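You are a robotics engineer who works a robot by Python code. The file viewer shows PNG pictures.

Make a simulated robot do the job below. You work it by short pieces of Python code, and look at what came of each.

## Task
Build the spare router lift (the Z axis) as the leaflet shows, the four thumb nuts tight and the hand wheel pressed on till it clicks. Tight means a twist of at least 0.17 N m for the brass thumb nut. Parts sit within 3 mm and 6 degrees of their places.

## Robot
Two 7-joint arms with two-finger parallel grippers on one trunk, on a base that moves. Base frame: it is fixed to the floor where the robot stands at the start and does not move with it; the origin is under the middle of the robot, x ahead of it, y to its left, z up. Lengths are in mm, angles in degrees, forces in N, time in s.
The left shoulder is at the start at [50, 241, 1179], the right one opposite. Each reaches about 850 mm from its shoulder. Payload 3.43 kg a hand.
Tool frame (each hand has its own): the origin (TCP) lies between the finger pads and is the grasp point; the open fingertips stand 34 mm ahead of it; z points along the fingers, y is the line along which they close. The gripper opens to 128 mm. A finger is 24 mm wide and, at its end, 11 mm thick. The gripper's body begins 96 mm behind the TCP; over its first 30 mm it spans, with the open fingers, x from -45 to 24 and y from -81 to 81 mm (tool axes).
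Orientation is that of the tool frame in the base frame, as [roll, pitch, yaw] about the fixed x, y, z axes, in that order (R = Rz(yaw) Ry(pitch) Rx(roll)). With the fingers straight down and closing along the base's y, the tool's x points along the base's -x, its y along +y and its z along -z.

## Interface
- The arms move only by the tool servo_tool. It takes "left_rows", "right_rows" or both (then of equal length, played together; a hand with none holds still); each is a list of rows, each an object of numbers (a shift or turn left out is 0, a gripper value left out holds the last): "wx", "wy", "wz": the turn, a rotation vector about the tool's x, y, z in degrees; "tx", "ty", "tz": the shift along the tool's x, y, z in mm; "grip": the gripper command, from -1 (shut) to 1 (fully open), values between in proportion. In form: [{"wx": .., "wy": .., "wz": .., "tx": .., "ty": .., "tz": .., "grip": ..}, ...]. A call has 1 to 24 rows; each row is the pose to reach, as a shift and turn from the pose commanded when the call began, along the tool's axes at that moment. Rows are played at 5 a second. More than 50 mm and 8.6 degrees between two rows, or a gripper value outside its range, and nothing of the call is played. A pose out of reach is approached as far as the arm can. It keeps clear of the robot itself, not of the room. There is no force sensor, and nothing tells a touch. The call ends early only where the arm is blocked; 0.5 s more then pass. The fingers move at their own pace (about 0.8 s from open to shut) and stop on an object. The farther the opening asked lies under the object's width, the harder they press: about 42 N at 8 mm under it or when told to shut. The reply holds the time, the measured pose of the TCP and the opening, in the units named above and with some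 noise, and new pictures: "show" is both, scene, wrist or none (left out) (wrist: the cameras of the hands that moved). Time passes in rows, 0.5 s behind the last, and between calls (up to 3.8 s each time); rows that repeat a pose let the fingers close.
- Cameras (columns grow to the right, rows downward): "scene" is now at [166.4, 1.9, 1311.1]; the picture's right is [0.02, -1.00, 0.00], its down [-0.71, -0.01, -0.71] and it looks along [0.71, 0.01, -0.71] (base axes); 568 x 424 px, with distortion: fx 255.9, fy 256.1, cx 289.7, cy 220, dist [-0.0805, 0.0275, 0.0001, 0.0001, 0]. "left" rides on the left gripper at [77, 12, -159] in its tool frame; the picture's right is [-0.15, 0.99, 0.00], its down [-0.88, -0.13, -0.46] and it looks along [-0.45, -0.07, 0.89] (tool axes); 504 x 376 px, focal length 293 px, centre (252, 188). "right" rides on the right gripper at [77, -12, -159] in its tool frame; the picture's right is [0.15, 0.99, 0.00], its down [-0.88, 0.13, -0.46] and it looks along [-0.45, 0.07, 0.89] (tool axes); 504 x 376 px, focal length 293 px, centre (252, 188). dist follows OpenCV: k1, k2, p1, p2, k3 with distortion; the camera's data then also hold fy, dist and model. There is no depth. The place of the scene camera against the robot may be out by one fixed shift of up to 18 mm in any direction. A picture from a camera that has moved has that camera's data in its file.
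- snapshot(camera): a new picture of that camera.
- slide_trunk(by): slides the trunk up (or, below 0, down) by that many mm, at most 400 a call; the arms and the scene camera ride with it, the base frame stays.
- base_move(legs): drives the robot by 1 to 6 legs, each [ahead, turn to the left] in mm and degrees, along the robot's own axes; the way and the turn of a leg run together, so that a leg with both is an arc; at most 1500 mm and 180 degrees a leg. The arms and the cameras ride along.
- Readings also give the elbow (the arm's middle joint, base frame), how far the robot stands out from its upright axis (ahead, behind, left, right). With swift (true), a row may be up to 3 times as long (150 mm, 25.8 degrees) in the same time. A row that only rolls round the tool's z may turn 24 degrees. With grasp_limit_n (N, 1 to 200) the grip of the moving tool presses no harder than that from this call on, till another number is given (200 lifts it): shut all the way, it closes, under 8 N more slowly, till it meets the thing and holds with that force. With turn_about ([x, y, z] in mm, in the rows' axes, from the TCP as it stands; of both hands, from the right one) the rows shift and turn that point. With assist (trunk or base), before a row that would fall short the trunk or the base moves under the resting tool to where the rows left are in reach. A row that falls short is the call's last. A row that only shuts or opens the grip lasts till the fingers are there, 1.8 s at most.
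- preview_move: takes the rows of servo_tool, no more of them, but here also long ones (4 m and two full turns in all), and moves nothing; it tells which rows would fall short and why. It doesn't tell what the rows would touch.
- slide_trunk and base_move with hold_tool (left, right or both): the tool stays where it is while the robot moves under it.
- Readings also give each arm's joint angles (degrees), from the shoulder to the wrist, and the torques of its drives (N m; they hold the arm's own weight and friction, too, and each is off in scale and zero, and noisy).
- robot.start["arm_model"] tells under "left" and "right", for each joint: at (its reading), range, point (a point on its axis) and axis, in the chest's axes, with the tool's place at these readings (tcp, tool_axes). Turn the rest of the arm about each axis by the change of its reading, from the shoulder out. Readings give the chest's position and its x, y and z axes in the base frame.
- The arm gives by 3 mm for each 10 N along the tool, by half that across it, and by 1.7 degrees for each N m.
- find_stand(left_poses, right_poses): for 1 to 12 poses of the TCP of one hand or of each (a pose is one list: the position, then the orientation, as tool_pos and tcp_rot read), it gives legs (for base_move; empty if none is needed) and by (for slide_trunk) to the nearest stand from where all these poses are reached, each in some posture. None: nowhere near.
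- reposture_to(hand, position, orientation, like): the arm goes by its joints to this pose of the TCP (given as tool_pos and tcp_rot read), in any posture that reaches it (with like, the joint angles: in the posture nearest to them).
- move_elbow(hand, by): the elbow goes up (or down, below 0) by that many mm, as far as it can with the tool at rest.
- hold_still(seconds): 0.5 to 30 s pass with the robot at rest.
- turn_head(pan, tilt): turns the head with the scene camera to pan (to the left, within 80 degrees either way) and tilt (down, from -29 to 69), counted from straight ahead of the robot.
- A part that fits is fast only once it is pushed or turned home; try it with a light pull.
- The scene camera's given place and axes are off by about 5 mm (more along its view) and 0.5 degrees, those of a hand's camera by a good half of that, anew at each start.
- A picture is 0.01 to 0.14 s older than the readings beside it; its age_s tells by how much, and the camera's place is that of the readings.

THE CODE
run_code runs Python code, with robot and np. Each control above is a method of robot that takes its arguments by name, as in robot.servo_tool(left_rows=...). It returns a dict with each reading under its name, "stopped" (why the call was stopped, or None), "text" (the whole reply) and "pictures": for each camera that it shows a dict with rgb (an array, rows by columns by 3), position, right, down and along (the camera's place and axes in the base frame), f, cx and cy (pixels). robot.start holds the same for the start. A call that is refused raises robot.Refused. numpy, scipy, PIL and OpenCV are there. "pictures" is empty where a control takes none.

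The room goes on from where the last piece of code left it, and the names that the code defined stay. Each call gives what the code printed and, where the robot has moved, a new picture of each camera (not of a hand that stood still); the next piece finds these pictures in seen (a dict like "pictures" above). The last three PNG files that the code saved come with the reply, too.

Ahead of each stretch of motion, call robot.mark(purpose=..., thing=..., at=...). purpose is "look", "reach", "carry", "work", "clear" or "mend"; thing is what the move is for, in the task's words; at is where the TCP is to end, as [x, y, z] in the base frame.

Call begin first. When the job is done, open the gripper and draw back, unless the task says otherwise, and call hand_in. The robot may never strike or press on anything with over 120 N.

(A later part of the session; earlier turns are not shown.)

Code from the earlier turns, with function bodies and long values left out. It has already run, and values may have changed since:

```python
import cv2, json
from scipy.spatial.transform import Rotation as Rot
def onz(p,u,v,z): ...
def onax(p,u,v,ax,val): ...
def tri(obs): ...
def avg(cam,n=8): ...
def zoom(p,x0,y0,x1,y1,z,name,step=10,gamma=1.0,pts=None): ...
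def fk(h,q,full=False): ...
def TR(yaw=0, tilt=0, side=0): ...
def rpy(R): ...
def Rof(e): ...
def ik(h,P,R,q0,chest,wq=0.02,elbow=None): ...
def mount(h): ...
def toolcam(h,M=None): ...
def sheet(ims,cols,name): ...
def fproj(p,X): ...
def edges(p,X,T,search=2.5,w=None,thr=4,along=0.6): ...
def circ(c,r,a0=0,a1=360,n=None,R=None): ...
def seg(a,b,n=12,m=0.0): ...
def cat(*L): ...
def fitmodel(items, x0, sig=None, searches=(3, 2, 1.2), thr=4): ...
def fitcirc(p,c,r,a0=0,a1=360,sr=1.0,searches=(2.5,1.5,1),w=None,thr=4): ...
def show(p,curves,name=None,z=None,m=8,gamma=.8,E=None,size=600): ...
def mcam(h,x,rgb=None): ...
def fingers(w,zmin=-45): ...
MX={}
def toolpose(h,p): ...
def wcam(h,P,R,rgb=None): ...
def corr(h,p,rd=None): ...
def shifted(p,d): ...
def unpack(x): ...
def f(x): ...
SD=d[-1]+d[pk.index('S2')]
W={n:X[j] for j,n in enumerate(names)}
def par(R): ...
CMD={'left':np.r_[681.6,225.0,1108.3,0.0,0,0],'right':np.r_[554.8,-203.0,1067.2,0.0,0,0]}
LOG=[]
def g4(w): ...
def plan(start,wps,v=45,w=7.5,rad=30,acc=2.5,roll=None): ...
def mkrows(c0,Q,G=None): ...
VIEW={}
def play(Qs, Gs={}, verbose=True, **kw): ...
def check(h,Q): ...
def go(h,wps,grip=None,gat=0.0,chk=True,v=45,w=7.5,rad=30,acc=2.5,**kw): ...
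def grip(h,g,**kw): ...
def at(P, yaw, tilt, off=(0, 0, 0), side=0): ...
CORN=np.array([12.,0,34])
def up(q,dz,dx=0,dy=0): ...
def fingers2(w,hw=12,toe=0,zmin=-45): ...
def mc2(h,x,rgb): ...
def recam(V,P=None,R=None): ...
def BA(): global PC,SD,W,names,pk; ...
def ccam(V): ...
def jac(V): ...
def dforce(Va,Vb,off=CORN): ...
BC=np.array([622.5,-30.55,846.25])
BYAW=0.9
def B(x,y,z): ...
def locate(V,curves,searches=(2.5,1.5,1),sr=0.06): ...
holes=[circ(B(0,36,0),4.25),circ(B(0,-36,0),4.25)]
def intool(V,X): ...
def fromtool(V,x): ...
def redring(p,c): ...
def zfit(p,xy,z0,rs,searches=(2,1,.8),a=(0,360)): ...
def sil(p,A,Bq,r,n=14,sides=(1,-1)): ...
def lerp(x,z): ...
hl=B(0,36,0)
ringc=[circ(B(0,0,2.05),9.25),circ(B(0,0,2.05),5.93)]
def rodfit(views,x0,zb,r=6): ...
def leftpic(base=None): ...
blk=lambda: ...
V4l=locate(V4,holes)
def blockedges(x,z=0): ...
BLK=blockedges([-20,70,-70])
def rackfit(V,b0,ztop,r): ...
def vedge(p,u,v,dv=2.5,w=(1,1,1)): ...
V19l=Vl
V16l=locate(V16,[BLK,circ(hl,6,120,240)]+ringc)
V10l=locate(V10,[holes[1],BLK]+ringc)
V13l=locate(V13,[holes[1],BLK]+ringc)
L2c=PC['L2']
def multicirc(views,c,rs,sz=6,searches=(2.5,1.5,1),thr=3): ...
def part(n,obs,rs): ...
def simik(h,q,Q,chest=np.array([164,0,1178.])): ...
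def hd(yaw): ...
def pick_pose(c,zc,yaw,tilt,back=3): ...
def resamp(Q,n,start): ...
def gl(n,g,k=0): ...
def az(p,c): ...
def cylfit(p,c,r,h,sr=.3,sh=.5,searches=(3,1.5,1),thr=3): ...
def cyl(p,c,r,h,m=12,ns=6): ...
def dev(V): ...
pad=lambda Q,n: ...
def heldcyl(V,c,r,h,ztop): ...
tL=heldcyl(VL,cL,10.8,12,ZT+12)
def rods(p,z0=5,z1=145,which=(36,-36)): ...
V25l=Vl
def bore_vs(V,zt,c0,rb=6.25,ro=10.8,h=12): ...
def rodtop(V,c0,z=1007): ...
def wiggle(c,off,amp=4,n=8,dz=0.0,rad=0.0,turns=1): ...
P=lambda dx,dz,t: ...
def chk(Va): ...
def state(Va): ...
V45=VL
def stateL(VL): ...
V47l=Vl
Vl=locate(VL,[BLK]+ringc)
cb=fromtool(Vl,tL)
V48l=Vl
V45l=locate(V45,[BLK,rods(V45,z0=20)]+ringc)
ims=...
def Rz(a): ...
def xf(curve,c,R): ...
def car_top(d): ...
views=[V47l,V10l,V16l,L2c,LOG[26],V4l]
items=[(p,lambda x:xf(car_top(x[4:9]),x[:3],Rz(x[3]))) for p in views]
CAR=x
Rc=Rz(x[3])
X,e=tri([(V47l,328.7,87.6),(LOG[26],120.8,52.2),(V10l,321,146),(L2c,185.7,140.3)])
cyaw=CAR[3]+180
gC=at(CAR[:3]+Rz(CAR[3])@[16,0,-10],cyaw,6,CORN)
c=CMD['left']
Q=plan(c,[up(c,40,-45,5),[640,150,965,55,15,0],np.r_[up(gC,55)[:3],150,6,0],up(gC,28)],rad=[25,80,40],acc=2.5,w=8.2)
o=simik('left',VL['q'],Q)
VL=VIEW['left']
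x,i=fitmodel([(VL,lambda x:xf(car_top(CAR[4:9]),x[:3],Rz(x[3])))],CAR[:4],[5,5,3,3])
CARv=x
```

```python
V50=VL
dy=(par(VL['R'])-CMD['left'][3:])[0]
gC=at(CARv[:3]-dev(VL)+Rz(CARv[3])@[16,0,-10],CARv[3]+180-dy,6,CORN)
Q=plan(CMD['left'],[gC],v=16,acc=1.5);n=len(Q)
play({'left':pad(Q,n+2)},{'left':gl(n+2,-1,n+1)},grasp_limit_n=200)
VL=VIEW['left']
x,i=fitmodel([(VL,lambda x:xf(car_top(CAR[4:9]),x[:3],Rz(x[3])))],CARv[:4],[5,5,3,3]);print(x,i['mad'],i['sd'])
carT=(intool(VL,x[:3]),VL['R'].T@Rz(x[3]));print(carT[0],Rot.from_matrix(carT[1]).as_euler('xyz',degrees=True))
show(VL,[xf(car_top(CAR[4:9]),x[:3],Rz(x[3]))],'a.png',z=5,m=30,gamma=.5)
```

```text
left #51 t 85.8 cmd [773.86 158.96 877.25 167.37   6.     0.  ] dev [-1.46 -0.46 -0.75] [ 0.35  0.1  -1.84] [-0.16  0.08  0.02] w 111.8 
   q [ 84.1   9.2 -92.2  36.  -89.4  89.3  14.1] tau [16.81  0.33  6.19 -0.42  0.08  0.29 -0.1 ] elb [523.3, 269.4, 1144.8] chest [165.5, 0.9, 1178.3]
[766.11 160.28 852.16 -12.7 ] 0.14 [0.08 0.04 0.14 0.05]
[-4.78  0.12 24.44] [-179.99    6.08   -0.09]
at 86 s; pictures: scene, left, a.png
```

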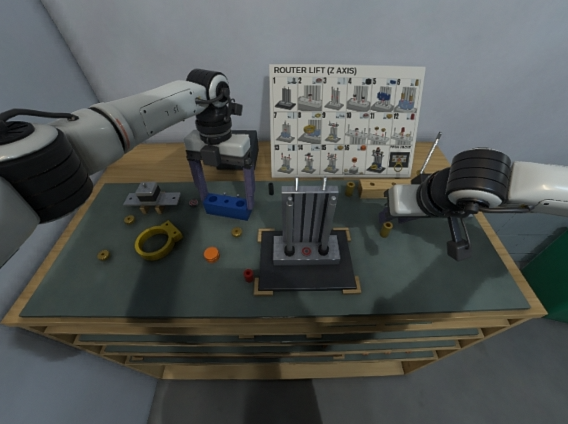

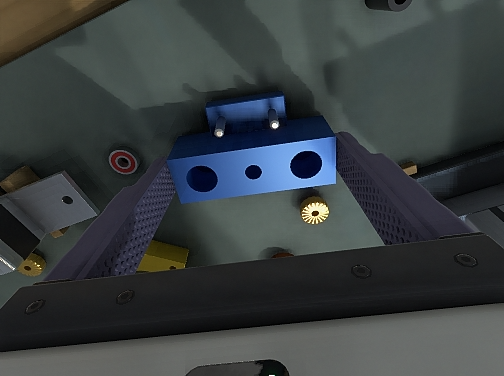

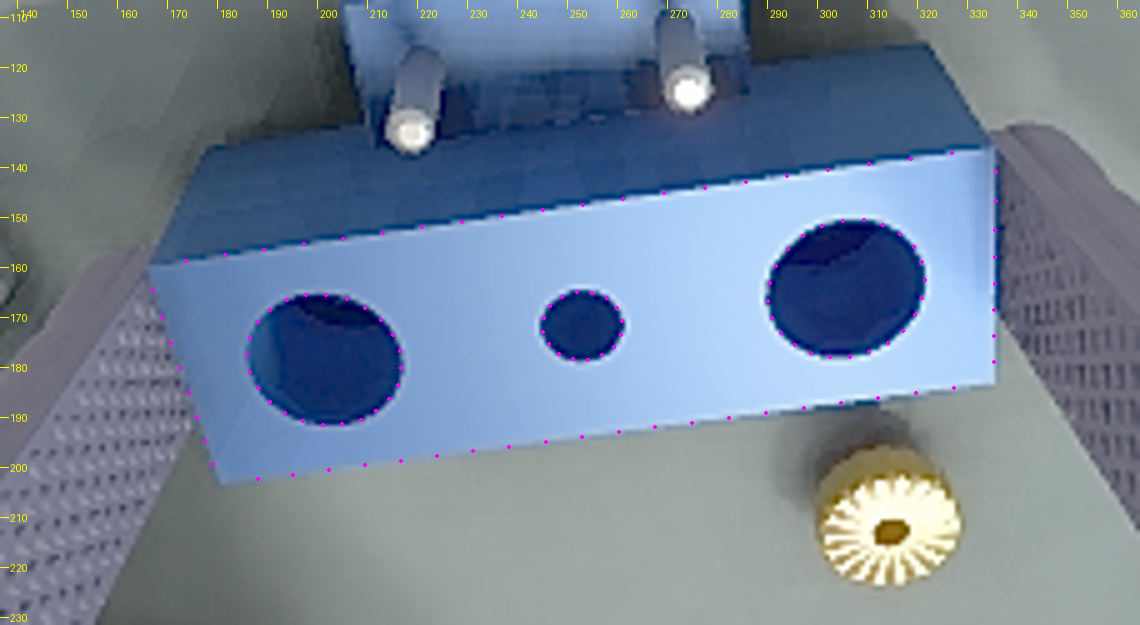

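```python
tC=carT[0]
qh=at(B(0.5,-0.9,163+8+40),BYAW,6.1,tC)
c=CMD['left']
Q=plan(c,[up(c,70),[680,150,1075,75,6,0],up(qh,18,-4,45),up(qh,14),qh],rad=[30,90,30,8],acc=3,w=8.2)
o=simik('left',VL['q'],Q);print(len(Q),[x[0].round(0) for x in o[::6]],o[-1]);assert check('left',Q)
robot.mark(purpose='carry',thing='carriage onto the rods',at=list(up(qh,-159)[:3]))
play({'left':Q})
VL=VIEW['left'];V52=VL
```

```text
26 [array([ 85.,   9., -92.,  35., -89.,  90.,  14.]), array([ 95.,  17., -90.,  57., -87., 100.,  -7.]), array([101.,  24., -86.,  77., -86., 105., -42.]), array([103.,  20., -82.,  87., -84., 105., -75.]), array([ 103.,    5.,  -80.,   82.,  -84.,  102., -101.])] (array([ 102.48,    5.53,  -80.29,   82.45,  -84.98,  101.1 , -101.16]), np.float64(0.0002773925110367519), array([ 516.36,  251.44, 1248.38]))
left #52 t 92.0 cmd [ 615.66  -31.68 1081.05    0.9     6.1     0.  ] dev [-3.06  1.58  0.25] [-1.74  1.12  0.1 ] [ 0.06  0.13 -0.13] w 111.8 
   q [ 105.4    6.4  -84.1   83.5  -81.7   97.9 -100.9] tau [13.8   1.94 10.53 -1.64 -0.36 -0.13 -0.06] elb [513.9, 254.9, 1263.8] chest [164.8, -0.8, 1179.4]
at 92 s; pictures: scene, left
```

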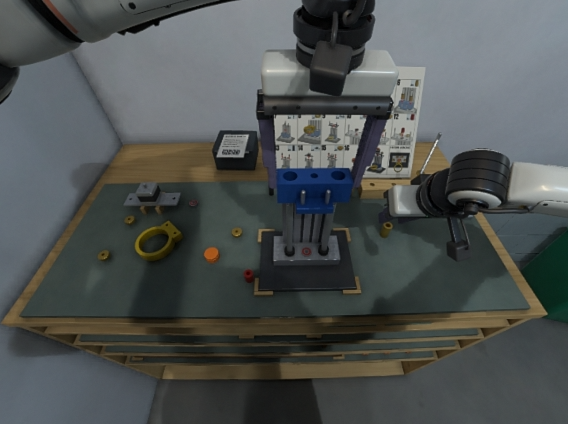

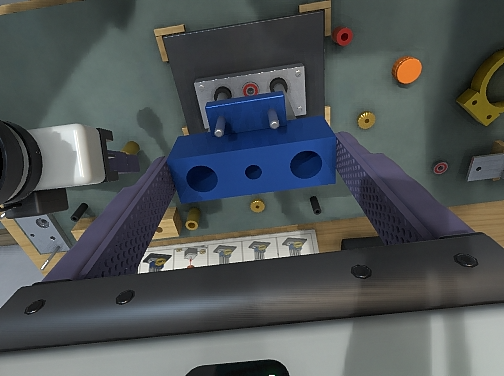

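```python
def carpose(Vl):
    c=fromtool(Vl,carT[0]);R=Vl['R']@carT[1]
    x,i=fitmodel([(Vl,lambda x:xf(car_top(CAR[4:9]),x[:3],Rz(x[3])@R))],np.r_[c,0],[3,3,3,2],(2,1,.8));R=Rz(x[3])@R
    yaw=np.degrees(np.arctan2(-R[1,0],-R[0,0]));bot=x[:3]+R@[0,0,-40]
    print('slip',x[:3]-c,x[3],i['mad'],'| bottom-BC',bot-BC,'yaw',yaw-BYAW,'lean',np.degrees(R[:2,2]));return bot-BC,yaw-BYAW
BLKf=cat(seg(B(-20,-66,0),B(-20,66,0),40),seg(B(-17,70,0),B(25,70,0),20),seg(B(-17,-70,0),B(25,-70,0),20))
ringf=[circ(B(0,0,2.05),9.25,60,300),circ(B(0,0,2.05),5.93,50,310)]
Vl=locate(VL,[BLKf]+ringf,sr=.08);print(Vl['P']-VL['cmd'][:3]);carpose(Vl)
S=shifted(avg('scene'),SD)
sheet([show(Vl,[BLKf]+ringf+[circ(B(0,36,12),10.8),circ(B(0,-36,12),10.8)],z=6),zoom(S,265,160,365,250,7,None,gamma=.7)],2,'a.png')
```

```text
locate [ 0.29 -0.33  0.28 -0.04 -0.    0.02] mad 0.12 n 140 sd [0.52 0.53 0.38]
[-2.1   0.96  0.46]
slip [ 0.04  0.1  -0.05] 0.004880842276762864 0.21 | bottom-BC [ -1.38  -0.03 171.43] yaw 0.16502218740518526 lean [-0.15  0.18]
at 92 s; pictures: a.png
```

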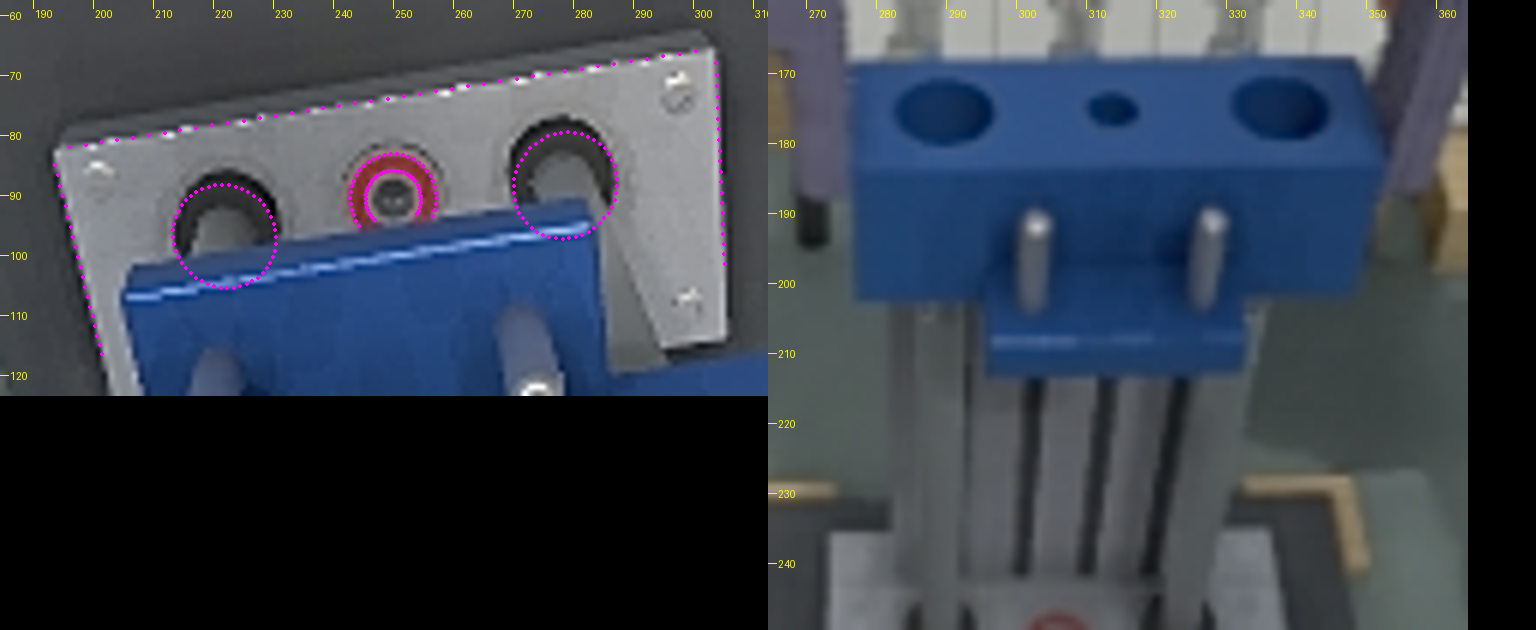

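```python
c=CMD['left']+[.8,0,-4,-.15,0,0]
go('left',[c,up(c,-15)],v=7,acc=1.5,rad=3);Va=VIEW['left'];print(dforce(V52,Va,tC))
Vl=locate(Va,[BLKf]+ringf,sr=.08);b,yw=carpose(Vl)
```

```text
left #53 t 93.4 cmd [ 616.46  -31.68 1062.05    0.75    6.1     0.  ] dev [-0.16 -0.12  0.25] [1.25 0.41 1.57] [ 0.22  0.2  -0.09] w 111.8 
   q [ 103.6    6.8  -85.3   84.6  -83.2   96.2 -100.4] tau [14.43  1.91 10.69 -1.4  -0.33 -0.11 -0.13] elb [518.5, 259.2, 1252.2] chest [164.7, -0.9, 1179.4]
(array([ 0.29, -0.05, -0.95]), array([-0.68]))
locate [-1.92  0.61  0.26 -0.02  0.02  0.05] mad 0.11 n 141 sd [0.49 0.51 0.35]
slip [ 0.03  0.12 -0.03] -0.001387400495116749 0.21 | bottom-BC [  0.14  -0.12 153.14] yaw 0.19071498687286648 lean [-0.2   0.12]
at 93 s; pictures: scene, left
```

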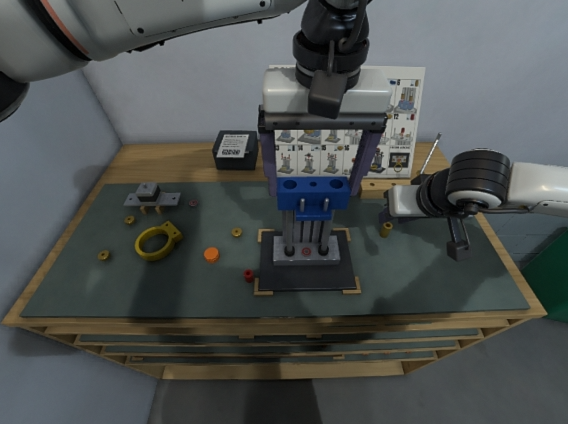

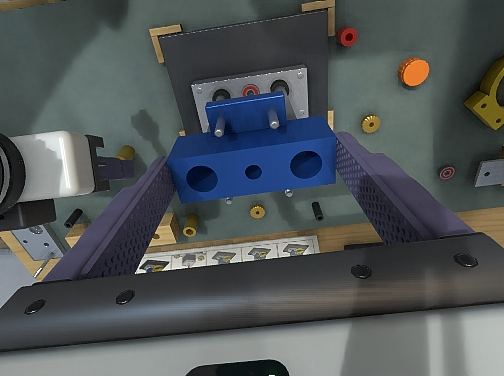

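```python
V53=Va
c=up(CMD['left'],0,-.5,0.1)
play({'left':np.array([up(c,-.7),up(c,-2.2),up(c,-4.5),up(c,-7)])});Va=VIEW['left'];print(dforce(V53,Va,tC))
Vl=locate(Va,[BLKf]+ringf,sr=.08);b,yw=carpose(Vl)
```

```text
left #54 t 95.2 cmd [ 615.96  -31.58 1055.05    0.75    6.1     0.  ] dev [-2.06  0.18  0.55] [-1.03  0.71  1.12] [ 0.28  0.17 -0.15] w 111.8 
   q [103.1   7.  -85.7  85.5 -83.7  95.6 -99.9] tau [15.01  1.63 11.05 -0.95 -0.25 -0.02 -0.04] elb [515.3, 255.6, 1252.3] chest [164.8, -0.9, 1179.4]
(array([ 0.66, -0.24, -1.34]), array([-0.68]))
locate [-0.94  0.41  0.42 -0.02  0.01 -0.  ] mad 0.13 n 130 sd [0.49 0.51 0.34]
slip [-0.01  0.14  0.11] -0.030507557526908147 0.22 | bottom-BC [ -1.52  -0.03 146.38] yaw 0.1739187356754056 lean [-0.19  0.18]
at 95 s; pictures: scene, left
```

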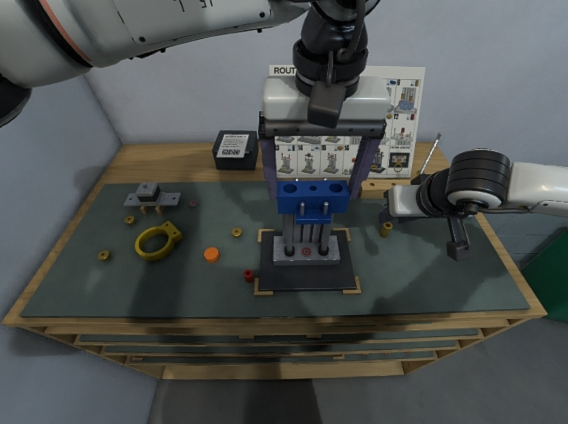

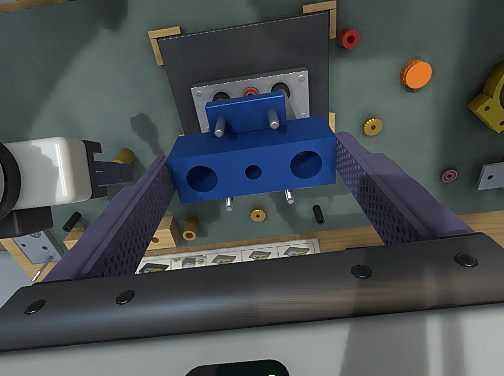

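```python
V54=Va
go('left',[up(CMD['left'],-130.5,1.2,0)],v=26,acc=3);Va=VIEW['left'];print(dforce(V54,Va,tC))
def basepts(): return cat(seg(B(-20,-66,0),B(-20,-35,0),14),seg(B(-20,35,0),B(-20,66,0),14),seg(B(-17,70,0),B(10,70,0),14),seg(B(-17,-70,0),B(10,-70,0),14))
Vl=locate(Va,[basepts()],sr=.06);b,yw=carpose(Vl)
show(Vl,[basepts()],'a.png',z=5,m=50,gamma=.6)
```

```text
left #55 t 97.4 cmd [617.16 -31.58 924.55   0.75   6.1    0.  ] dev [-1.96  0.98 -1.55] [-2.57  2.   -1.81] [ 0.25  0.12 -0.16] w 111.8 
   q [ 91.6   7.7 -95.9  89.1 -94.5  83.4 -97. ] tau [14.61  0.54 11.41 -0.47 -0.29 -0.03  0.01] elb [526.0, 263.5, 1186.1] chest [164.2, -0.4, 1179.6]
(array([ 0.17,  0.25, -0.34]), array([-0.28]))
locate [-0.4  -0.01  0.8  -0.02  0.    0.05] mad 0.14 n 52 sd [0.25 0.28 0.21]
slip [ 0.16  0.05 -0.33] 0.011094427514129302 0.23 | bottom-BC [-0.35  0.57 13.3 ] yaw 0.22708283956739794 lean [-0.14  0.19]
at 97 s; pictures: scene, left, a.png
```

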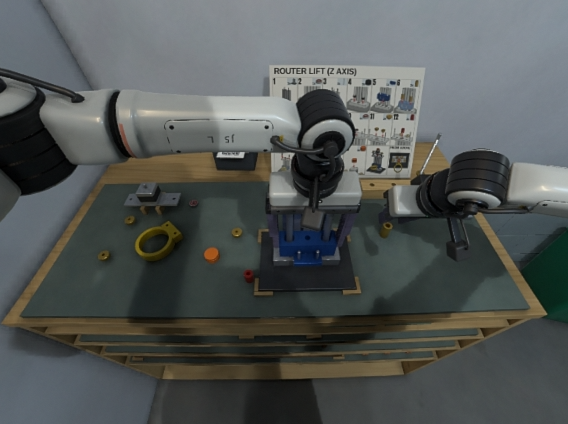

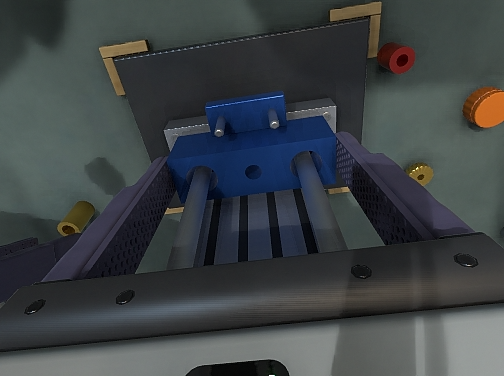

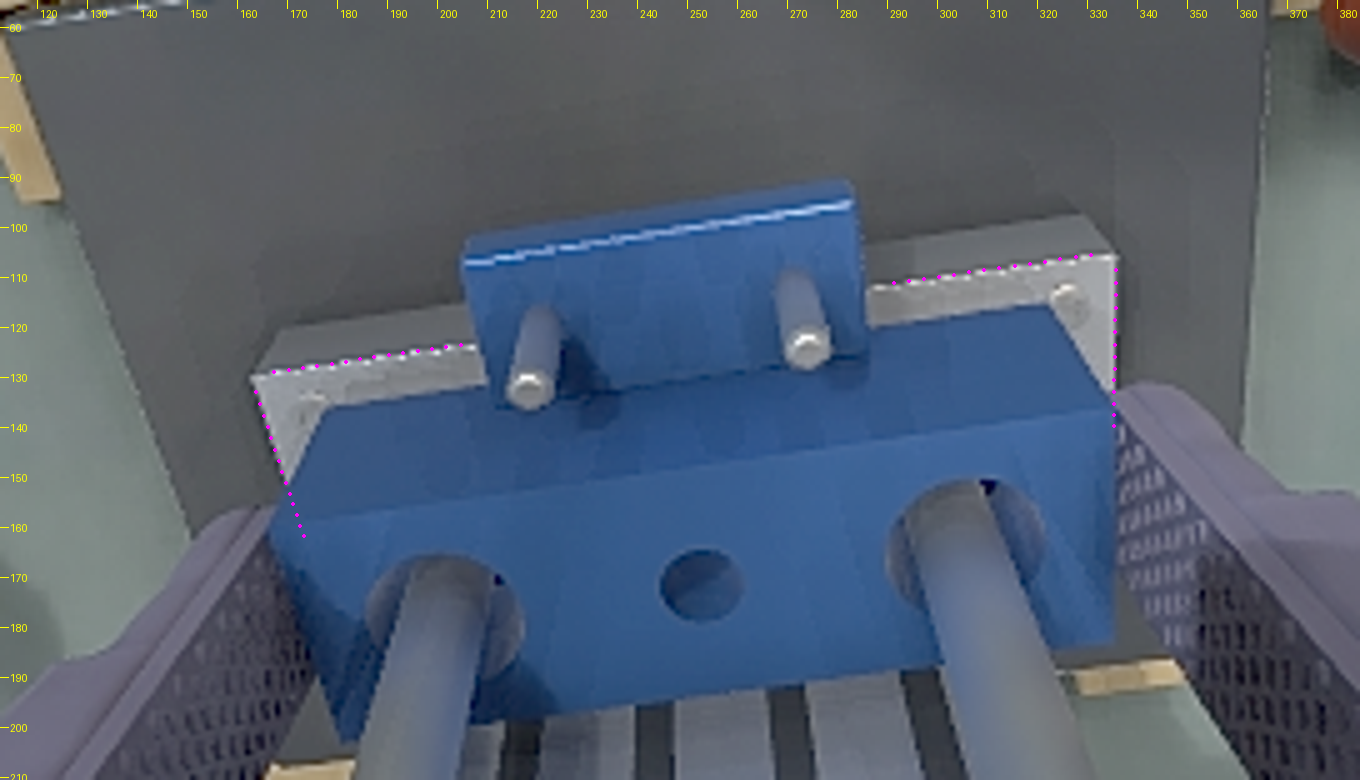

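```python
c=CMD['left']+[.35,-.55,0,-.15,0,0]
play({'left':np.array([up(c,-.5),up(c,-1.9)])});Va=VIEW['left']
Vl=locate(Va,[basepts()],sr=.06);b,yw=carpose(Vl);print(dforce(V54,Va,tC))
```

```text
left #56 t 98.3 cmd [617.51 -32.13 922.65   0.6    6.1    0.  ] dev [-2.31  1.13 -0.55] [ 0.54  0.92 -0.61] [-0.16  0.1  -0.03] w 111.8 
   q [ 91.5   7.5 -96.   88.8 -94.5  83.3 -97.6] tau [15.12  0.33 11.01 -0.4  -0.34 -0.06 -0.02] elb [526.2, 260.2, 1185.4] chest [164.2, -0.4, 1179.6]
locate [-1.91  0.1   1.03 -0.02  0.01  0.06] mad 0.12 n 50 sd [0.25 0.28 0.22]
slip [ 0.03  0.13 -0.07] 0.05870185826402086 0.25 | bottom-BC [-0.28 -0.16 12.98] yaw -0.24794315394255606 lean [-0.12  0.07]
(array([-0.07,  0.31, -0.01]), array([-0.23]))
at 98 s; pictures: scene
```

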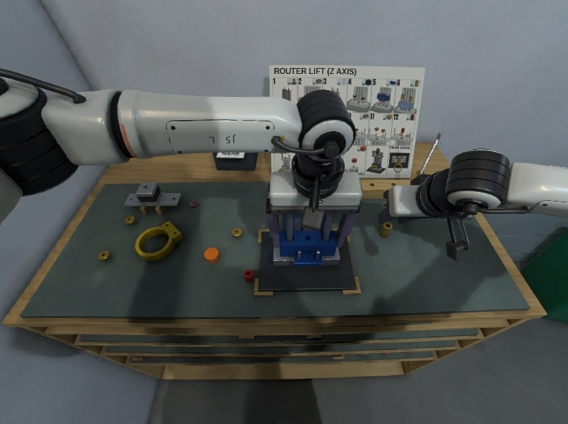

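```python
tg=np.array([B(0,36,165),B(0,-36,165),B(0,0,200),B(0,36,50),B(0,-36,50),B(-20,0,0),B(35,25,175)])
def bodypts(q,w=30):
    R=TR(*q[3:]);L=[[x,y,z] for x in(-45,24) for y in(-85,85) for z in(-96,-150)]+[[x,y,34] for x in(-12,12) for y in(-w,w)]+[[x,y,z] for x in (60,105) for y in(-10,35) for z in(-140,-190)]+[[x,y,-236] for x in(-50,50) for y in(-50,50)]
    return q[:3]+np.array(L)@R.T
res=[]
for yaw in (-45,-35,-25,-15):
  for tilt in (0,15,30):
    for side in (0,-15,-30):
      for x in range(620,801,30):
        for y in range(130,300,30):
          for z in range(960,1121,40):
            q=np.array([x,y,z,yaw,tilt,side],float)
            if bodypts(q)[:,1].min()<120: continue
            cam=wcam('left',q[:3],TR(*q[3:]));uv=fproj(cam,tg)
            if uv[:,0].min()<15 or uv[:,1].min()<10 or uv[:,1].max()>235 or ((uv[:,0]>175)&(uv[:,0]<330)&(uv[:,1]>135)).any():continue
            d=cam['position']-B(0,0,150);a=abs(np.degrees(np.arctan2(d[0],d[1])))
            if a>15: continue
            res.append((np.linalg.norm(d)+2*a+abs(side),q,a))
res.sort(key=lambda t:t[0]);n=0
for s_,q,a in res:
    qq,e,el=ik('left',q[:3],TR(*q[3:]),Va['q'],np.array([164,0,1178.]))
    if e<.1 and abs(qq[6])<165 and abs(qq[5])<110: print(round(s_),q,round(a),qq.round(0),el.round(0));n+=1
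    if n>6:break
```

```text
381 [ 680.  190. 1040.  -25.   15.  -15.] 4 [  92.   49.  -78.   94.  -79.   84. -161.] [ 432.  462. 1191.]
386 [ 680.  190. 1080.  -35.   30.    0.] 10 [  99.   56.  -81.  110.  -90.   75. -159.] [ 402.  486. 1211.]
389 [ 680.  190. 1080.  -15.    0.  -15.] 1 [  98.   39.  -78.   78.  -74.  101. -151.] [ 466.  419. 1216.]
389 [ 680.  190. 1040.  -25.   30.  -15.] 8 [  90.   59.  -79.  107.  -83.   67. -162.] [ 389.  498. 1182.]
391 [ 650.  190. 1040.  -15.   15.  -15.] 13 [  94.   54.  -80.  105.  -81.   81. -145.] [ 411.  481. 1196.]
392 [ 650.  190. 1000.  -15.    0.  -30.] 4 [  83.   49.  -75.   87.  -67.   88. -157.] [ 430.  463. 1157.]
393 [ 710.  190. 1080.  -25.   30.  -15.] 3 [  92.   54.  -75.   97.  -81.   74. -165.] [ 413.  480. 1191.]
at 98 s; pictures: none, as the robot has not moved
```

```python
VR=VIEW['right'];V44=VR
cB,xb=cylfit(VR,[*W['bush1'][:2],848.3],10.5,35.3);print(fitcirc(VR,cB,6.2)[:2])
c=up(CMD['left'],-.8)
robot.mark(purpose='clear',thing='carriage',at=list(up(c,50,-48)[:3]))
play({'left':np.array([c,c])},{'left':[None,1]},verbose=False)
WAITL=np.array([680,190,1040,-25,15,-15.])
QL=plan(c,[up(c,50,-48),[590,140,1010,-5,10,-5],WAITL],rad=[25,60],acc=3)
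gB=pick_pose(cB-dev(VR)*[1,1,0],838.5,0,30)
QR=plan(CMD['right'],[gB],v=12,acc=1.5)
assert check('left',QL)
robot.mark(purpose='reach',thing='first bushing',at=list(gB[:3]))
n=len(QL)
play({'left':QL,'right':pad(QR,n)},{'left':gl(n,g4(30),7),'right':gl(n,-1,len(QR)+2)},grasp_limit_n=30)
VL=VIEW['left'];VR=VIEW['right']
zoom(VR,215,90,295,190,8,'a.png',gamma=.6)
```

```text
cyl [ 691.88 -224.5    10.4    35.82] 0.07 52
(array([ 691.74, -224.57,  848.3 ]), np.float64(6.165911694654038))
left #58 t 103.2 cmd [ 680.  190. 1040.  -25.   15.  -15.] dev [-0.5  0.7  0.9] [-0.54 -0.01  1.07] [-0.05  0.08 -0.07] w 93.2 
   q [  93.9   49.7  -81.    94.1  -77.4   82.6 -161.7] tau [12.03  0.42  9.95 -0.56  0.1  -0.33 -0.02] elb [427.0, 464.6, 1199.9] chest [163.9, -0.3, 1180.0]
right #59 t 103.2 cmd [ 684.19 -225.77  873.94    0.     30.      0.  ] dev [-1.49 -0.53 -0.04] [-0.9  -0.1   0.52] [ 0.24  0.05 -0.17] w 19.0 
   q [  82.3   52.6 -100.5  113.9 -130.6   65.3 -107.6] tau [10.75 -0.21  6.4   1.09 -0.58 -0.17 -0.07] elb [416.9, -475.3, 1150.3] chest [163.9, -0.3, 1180.0]
at 105 s; pictures: scene, right, left, a.png
```

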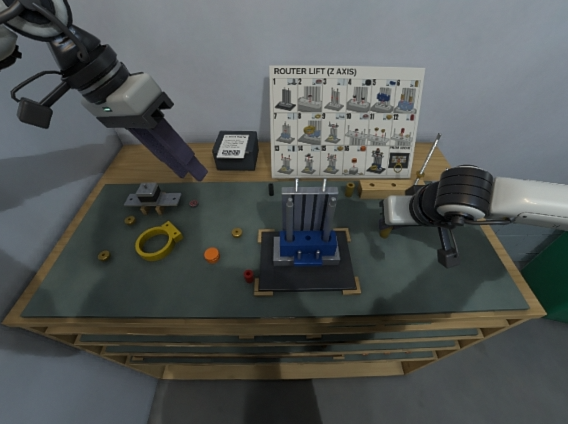

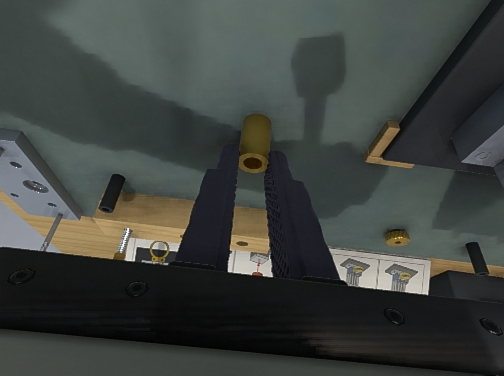

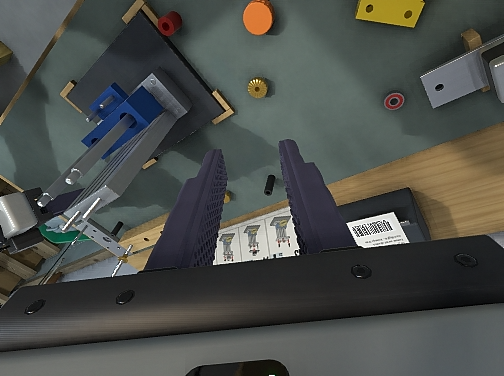

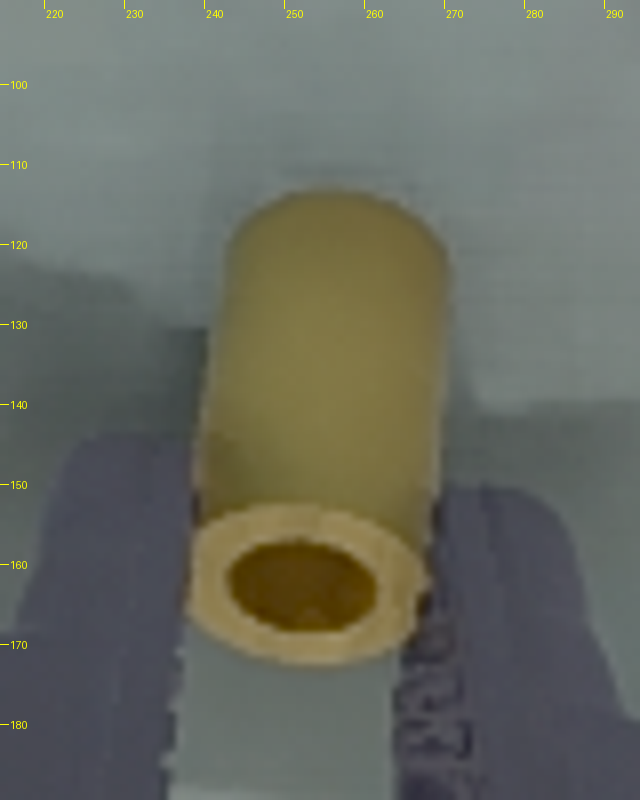

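```python
def heldbush(V,c,ztop=848.9):
    def mdl(x):
        cc=np.array([x[0],x[1],ztop]);a=az(V,cc)
        return cat(circ(cc,6.18,n=24),circ(cc,10.4,a-60,a+60,n=12),circ(cc-[0,0,x[2]],10.4,a-75,a+75,n=24),sil(V,cc-[0,0,33],cc-[0,0,18],10.4,8))
    x,i=fitmodel([(V,mdl)],[c[0],c[1],35.8],[8,8,.5],(3,1.5,1));t=intool(V,[x[0],x[1],ztop-x[2]]);print('held',x,t,i['mad']);return t
tB=heldbush(VR,cB)
q=at([hl[0]+.6,hl[1]-.9,1009+5],0,30,tB)
robot.mark(purpose='carry',thing='first bushing onto the left rod',at=list(up(q,-150)[:3]))
c=CMD['right']
go('right',[up(c,90,-10),[610,-130,1105,0,30,0],up(q,22,-2,-20),up(q,12),q],rad=[40,80,20,8],acc=3)
VR=VIEW['right'];V60=VR
def retake(h):
    V=dict(VIEW[h]);V['rgb']=avg(h,6)['rgb'];return V
Ls=retake('left')
sheet([zoom(VR,130,40,300,190,5,None,gamma=.7),zoom(Ls,10,120,130,240,7,None,gamma=.7)],2,'a.png')
```

```text
held [ 693.85 -226.02   36.07] [21.33  0.2  58.55] 0.21
right #60 t 108.2 cmd [ 611.73    4.35 1075.36    0.     30.      0.  ] dev [-0.53 -0.35  1.14] [-0.16  0.31  1.67] [-0.06 -0.    0.23] w 19.0 
   q [ 106.8   13.9  -86.7  109.4 -102.1   94.   -85.5] tau [11.   -0.74  6.18 -1.36 -0.79 -0.02  0.01] elb [505.7, -296.1, 1267.7] chest [164.5, -0.8, 1178.5]
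at 108 s; pictures: scene, right, left, a.png
```

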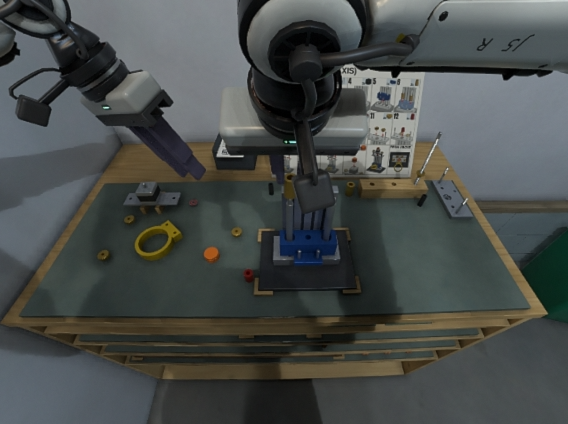

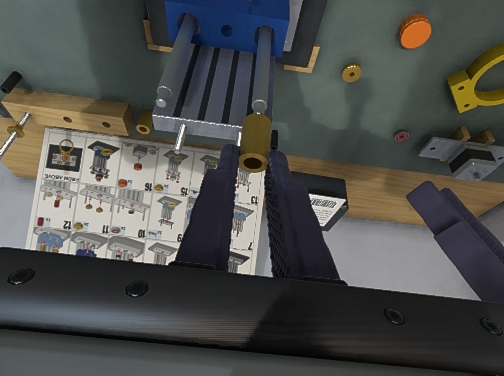

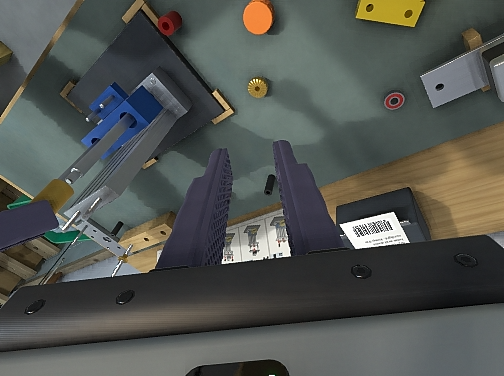

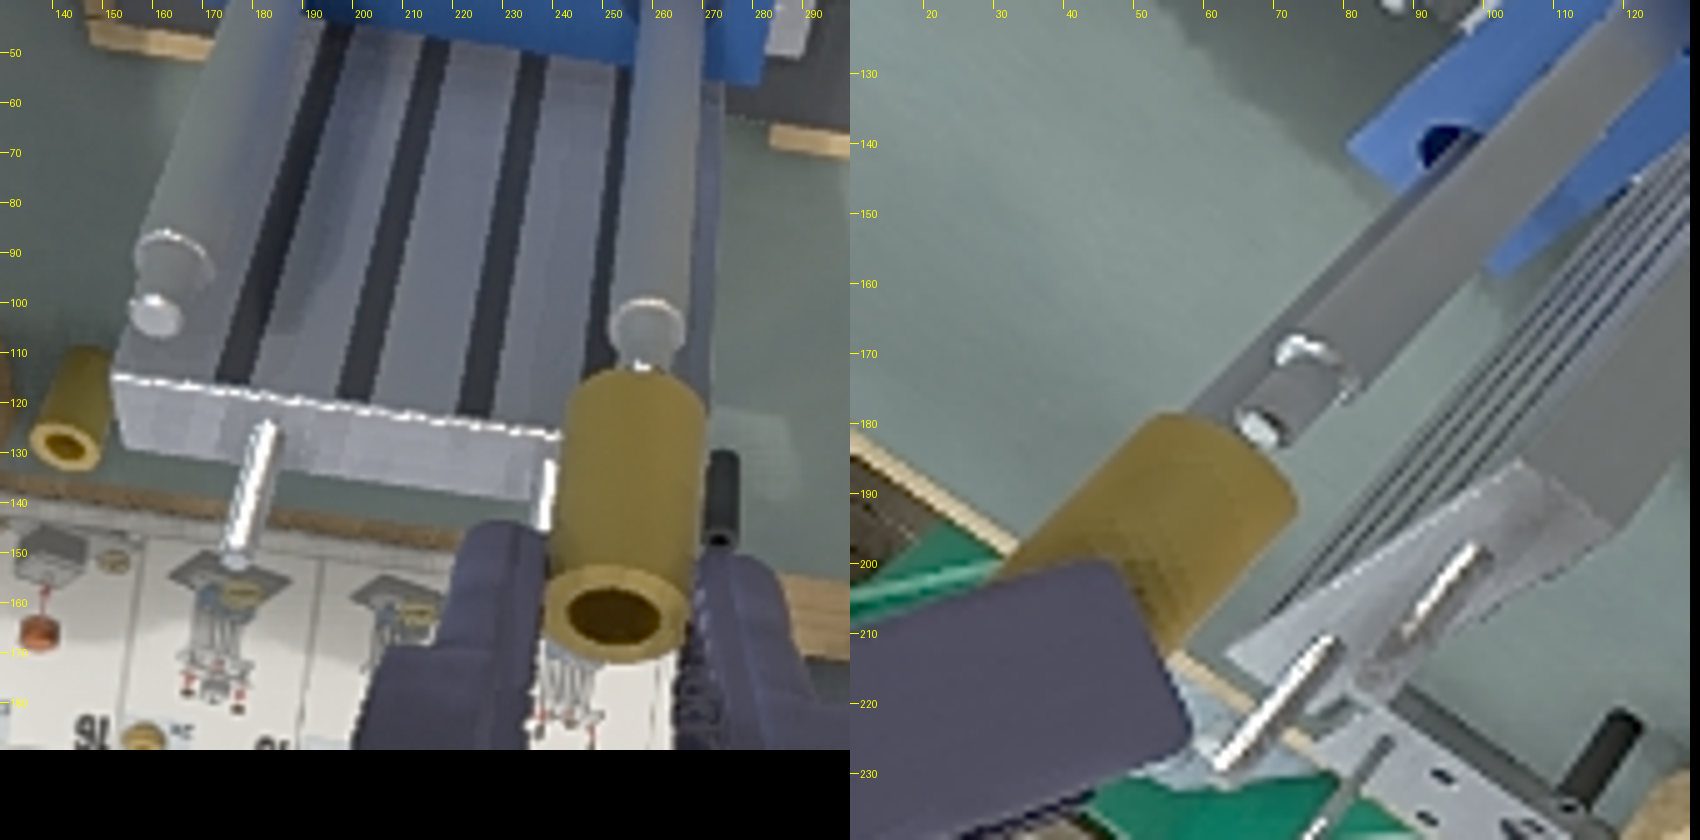

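```python
def vis(p,curve,w=None):
    # drop points hidden by the hand's own fingers or body
    X,T=curve;uv=fproj(p,X);ok=(uv[:,0]>3)&(uv[:,0]<500)&(uv[:,1]>3)&(uv[:,1]<372)
    if 'h' in p:
        m=handmask(p);iu=np.clip(uv.round().astype(int),0,[503,375]);ok&=~m[iu[:,1],iu[:,0]]
    return ok
def handmask(p):
    if 'mask' in p and p['mask'][0]==p.get('w',128): return p['mask'][1]
    h=p['h'];w=p.get('w',128);m=np.zeros((376,504),np.uint8);tc=mcam(h,MX[h])
    for s in(-1,1):
        for z0,z1,t in((34,8,13),(12,-90,24)):
            P=np.array([[x,s*(w/2+y),z] for x in(-13,13) for y in(0,t) for z in(z0,z1)],float)
            cv2.fillConvexPoly(m,cv2.convexHull(fproj(tc,P).astype(np.int32)),1)
    P=np.array([[x,y,z] for x in(-45,25) for y in(-110,110) for z in(-95,-120)],float)
    cv2.fillConvexPoly(m,cv2.convexHull(np.clip(fproj(tc,P),-3000,3000).astype(np.int32)),1)
    m=cv2.dilate(m,np.ones((5,5),np.uint8))>0;p['mask']=(w,m);return m
def sub(curve,ok): return curve[0][ok],curve[1][ok]
def colmodel(p,d,zlow=60):
    xf_,xb_,hw,zt,sx,sy=d[:6];cb=Rz(-BYAW)@(p['position']-BC)
    L=[seg(B(xf_,-hw+2,zt),B(xf_,hw-2,zt),30),seg(B(xb_,-hw+2,zt),B(xb_,hw-2,zt),30),seg(B(xf_+2,hw,zt),B(xb_-2,hw,zt),6),seg(B(xf_+2,-hw,zt),B(xb_-2,-hw,zt),6),
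       seg(B(xf_,hw,zlow),B(xf_,hw,zt-2),20),seg(B(xf_,-hw,zlow),B(xf_,-hw,zt-2),20)]
    L+=[sil(p,B(sx,s*sy,zt+4),B(sx,s*sy,zt+22),d[6],8) for s in(1,-1)]
    return cat(*L)
d0=np.array([25,44,50,149.5,34.5,25,3.])
Ls['w']=30;L2c['w']=128
def colvis(p):
    ok=vis(p,colmodel(p,d0))
    return ok
vs=[(V10l,True),(V13l,True),(V16l,True),(V19l,True),(V25l,True),(V45l,True),(V47l,True),(Ls,False),(L2c,True)]
items=[];BLK2=cat(BLK,*ringc)
for k,(p,blk_) in enumerate(vs):
    cam=lambda x,p=p,k=k:shifted(p,x[7+6*k:13+6*k]);ok=colvis(p)
    if p is Ls:
        ok[80:]&=True;bl=cat(seg(B(-18,70,0),B(40,70,0),25),seg(B(-20,40,0),B(-20,68,0),12),seg(B(25,50,5),B(25,50,55),10))
    elif p is L2c: bl=cat(BLK,*holes)
    else: bl=BLK2
    items+=[(cam,lambda x,p=p,ok=ok:sub(colmodel(p,x[:7]),ok)),(cam,lambda x,bl=bl:bl)]
import time;t0=time.time()
x,i=fitmodel(items,np.r_[d0,np.zeros(6*len(vs))],[2,2,1,2,2,2,.5]+[1.5,1.5,1.5,.07,.07,.07]*len(vs),(2.5,1.3));print(time.time()-t0,x[:7],i['sd'][:7],i['mad']);print(x[7:].reshape(-1,6))
COL=x[:7];Lsl=shifted(Ls,x[7+42:13+42])
sheet([show(shifted(vs[k][0],x[7+6*k:13+6*k]),[items[2*k][1](x),items[2*k+1][1](x)],size=700) for k in (4,7)],2,'a.png')
```

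```text
37.198495626449585 [ 24.37  42.17  49.55 149.14  34.01  25.11   1.56] [0.09 0.11 0.04 0.09 0.12 0.05 0.03] 0.12
[[ 0.19 -0.18  0.06  0.04  0.03 -0.02]
 [-0.05  0.14 -0.14 -0.02 -0.02 -0.02]
 [-0.14  0.75  0.32 -0.16 -0.01  0.01]
 [ 0.44 -0.14  0.03  0.03  0.08  0.  ]
 [ 0.84  0.4   0.16 -0.04  0.14 -0.04]
 [ 0.51 -0.01  0.09 -0.01  0.09  0.03]
 [ 0.29  0.3   0.01 -0.06  0.05 -0.  ]
 [ 0.31  0.6   0.78 -0.05  0.02 -0.21]
 [-0.45  1.58  0.49 -0.12 -0.01  0.06]]
at 108 s; pictures: a.png
```

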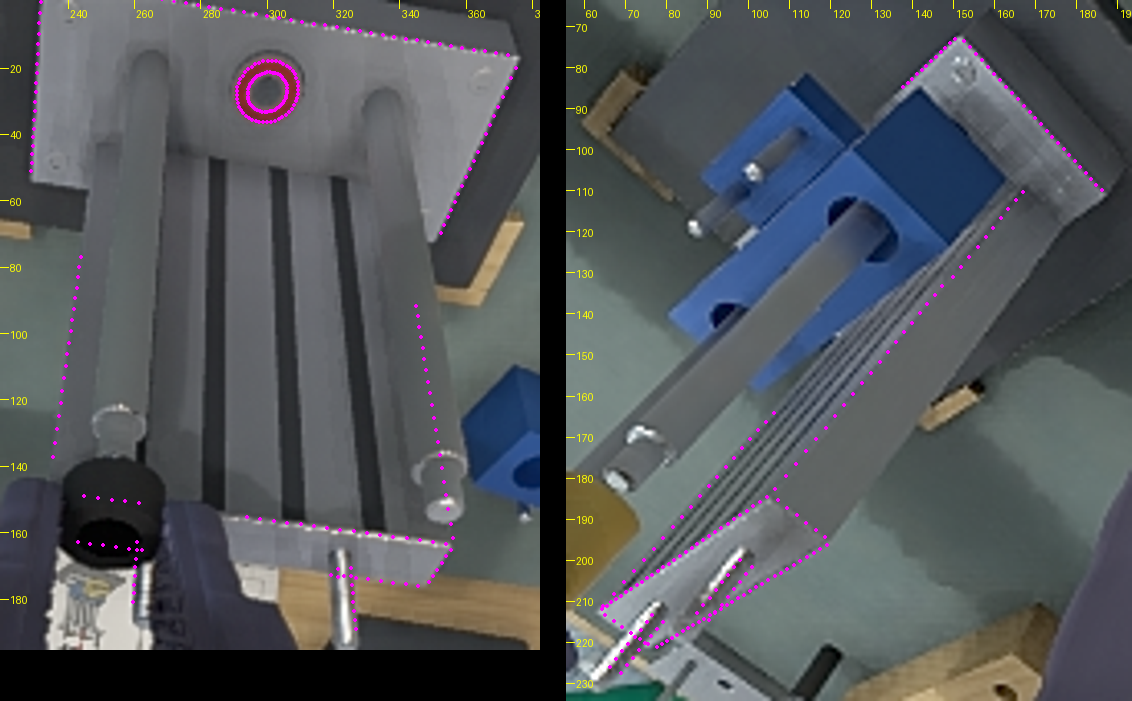

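```python
def column(p,zlow=60,skip=()):
    xf_,xb_,hw,zt=COL[:4]
    L=[seg(B(xf_,-hw+2,zt),B(xf_,hw-2,zt),30),seg(B(xb_,-hw+2,zt),B(xb_,hw-2,zt),30),seg(B(xf_+2,hw,zt),B(xb_-2,hw,zt),6),seg(B(xf_+2,-hw,zt),B(xb_-2,-hw,zt),6),
       seg(B(xf_,hw,zlow),B(xf_,hw,zt-2),20),seg(B(xf_,-hw,zlow),B(xf_,-hw,zt-2),20)]
    c=cat(*[l for k,l in enumerate(L) if k not in skip]);return sub(c,vis(p,c))
def cartop(): return xf(car_top(CAR[4:9]),B(0,0,52),Rz(BYAW+180))
def axis2(x,z,z0): return np.array([x[0]+x[2]*(z-z0)/100,x[1]+x[3]*(z-z0)/100,z])
def twoview(views,c0,z0,r,lean=(0,0),sl=1.0,sr=.15,name=None):
    items=[(p,(lambda x,p=p,a=a,b=b,sd=sd:sil(p,axis2(x,a,z0),axis2(x,b,z0),x[4],16,sd))) for p,a,b,sd in views]
    x,i=fitmodel(items,[c0[0],c0[1],*lean,r],[4,4,sl,sl,sr],(2.5,1.5,1),thr=2);print(name,x,i['mad'],i['n'],i['sd'][:2]);return x,items
def bushrod(VR,Ls,hrod,t):
    Vl=locate(VR,[column(VR),sub(cartop(),vis(VR,cartop()))]);b=fromtool(Vl,t);print('bush by tool',b-hrod)
    zr=min(992,b[2]-18)
    xr,it1=twoview([(Vl,zr-50,zr,(1,-1)),(Ls,zr-50,zr,(1,-1))],hrod,996,6,name='rod')
    xb,it2=twoview([(Vl,b[2]+2,b[2]+19,(1,-1)),(Ls,b[2]+2,b[2]+17,(1,-1))],b,b[2],10.4,sl=.5,name='bush')
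    print('bush-rod',xb[:2]-xr[:2],'rod-nominal',xr[:2]-hrod[:2])
    sheet([show(it1[k][0],[it1[k][1](xr),it2[k][1](xb)],size=600,gamma=.7) for k in (0,1)],2,'a.png');return Vl,b,xr,xb
Vl,b,xr,xb=bushrod(VR,Lsl,hl,tB)
```

```text
locate [-0.14 -0.08  0.74  0.05  0.08  0.02] mad 0.2 n 173 sd [0.27 0.28 0.15]
bush by tool [ -0.11  -0.6  169.7 ]
rod [621.61   5.58  -0.14  -0.1    5.98] 0.08 64 [0.1 0.1]
bush [621.5    4.92  -0.04   0.09  10.25] 0.28 64 [0.07 0.07]
bush-rod [-0.11 -0.66] rod-nominal [-0.32  0.13]
at 108 s; pictures: a.png
```

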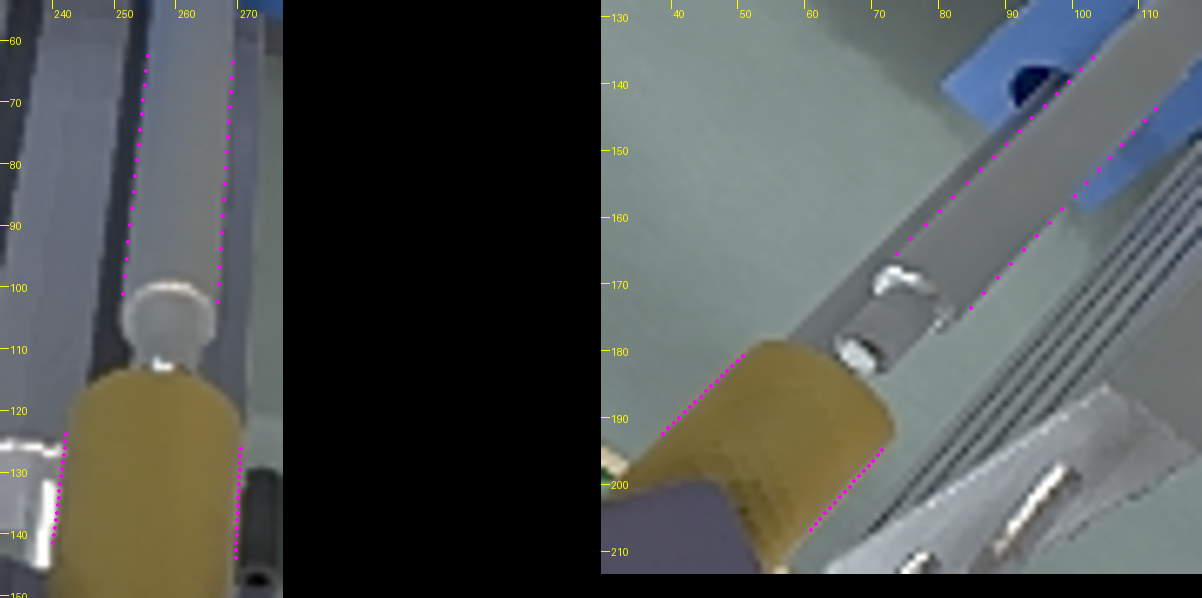

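```python
c=up(CMD['right'],-4,0,.6)
go('right',[c,up(c,-13.8)],v=7,acc=1.5,rad=3);VR=VIEW['right'];V61=VR;print(dforce(V60,VR,tB))
def Lpic(): return dict(Lsl,rgb=avg('left',6)['rgb'])
Vl,b,xr,xb=bushrod(VR,Lpic(),hl,tB)
```

```text
right #61 t 109.7 cmd [ 611.73    4.95 1057.56    0.     30.      0.  ] dev [-1.03 -2.05  1.14] [-2.29  0.32  0.85] [ 0.01 -0.01  0.2 ] w 19.0 
   q [ 105.2   13.9  -88.4  110.5 -104.1   92.9  -84.1] tau [11.54  0.7   6.47 -1.41 -0.73  0.04 -0.02] elb [509.8, -299.7, 1257.7] chest [164.5, -0.8, 1178.5]
(array([ 0.56,  0.39, -1.1 ]), array([-0.28]))
locate [0.18 0.77 0.79 0.06 0.08 0.03] mad 0.18 n 171 sd [0.25 0.27 0.16]
bush by tool [ -1.11   0.04 151.53]
rod [621.51   5.57  -0.01  -0.14   6.04] 0.09 64 [0.14 0.12]
bush [620.8    5.73  -0.03  -0.06  10.26] 0.08 64 [0.06 0.06]
bush-rod [-0.71  0.16] rod-nominal [-0.42  0.12]
at 110 s; pictures: scene, right, a.png
```

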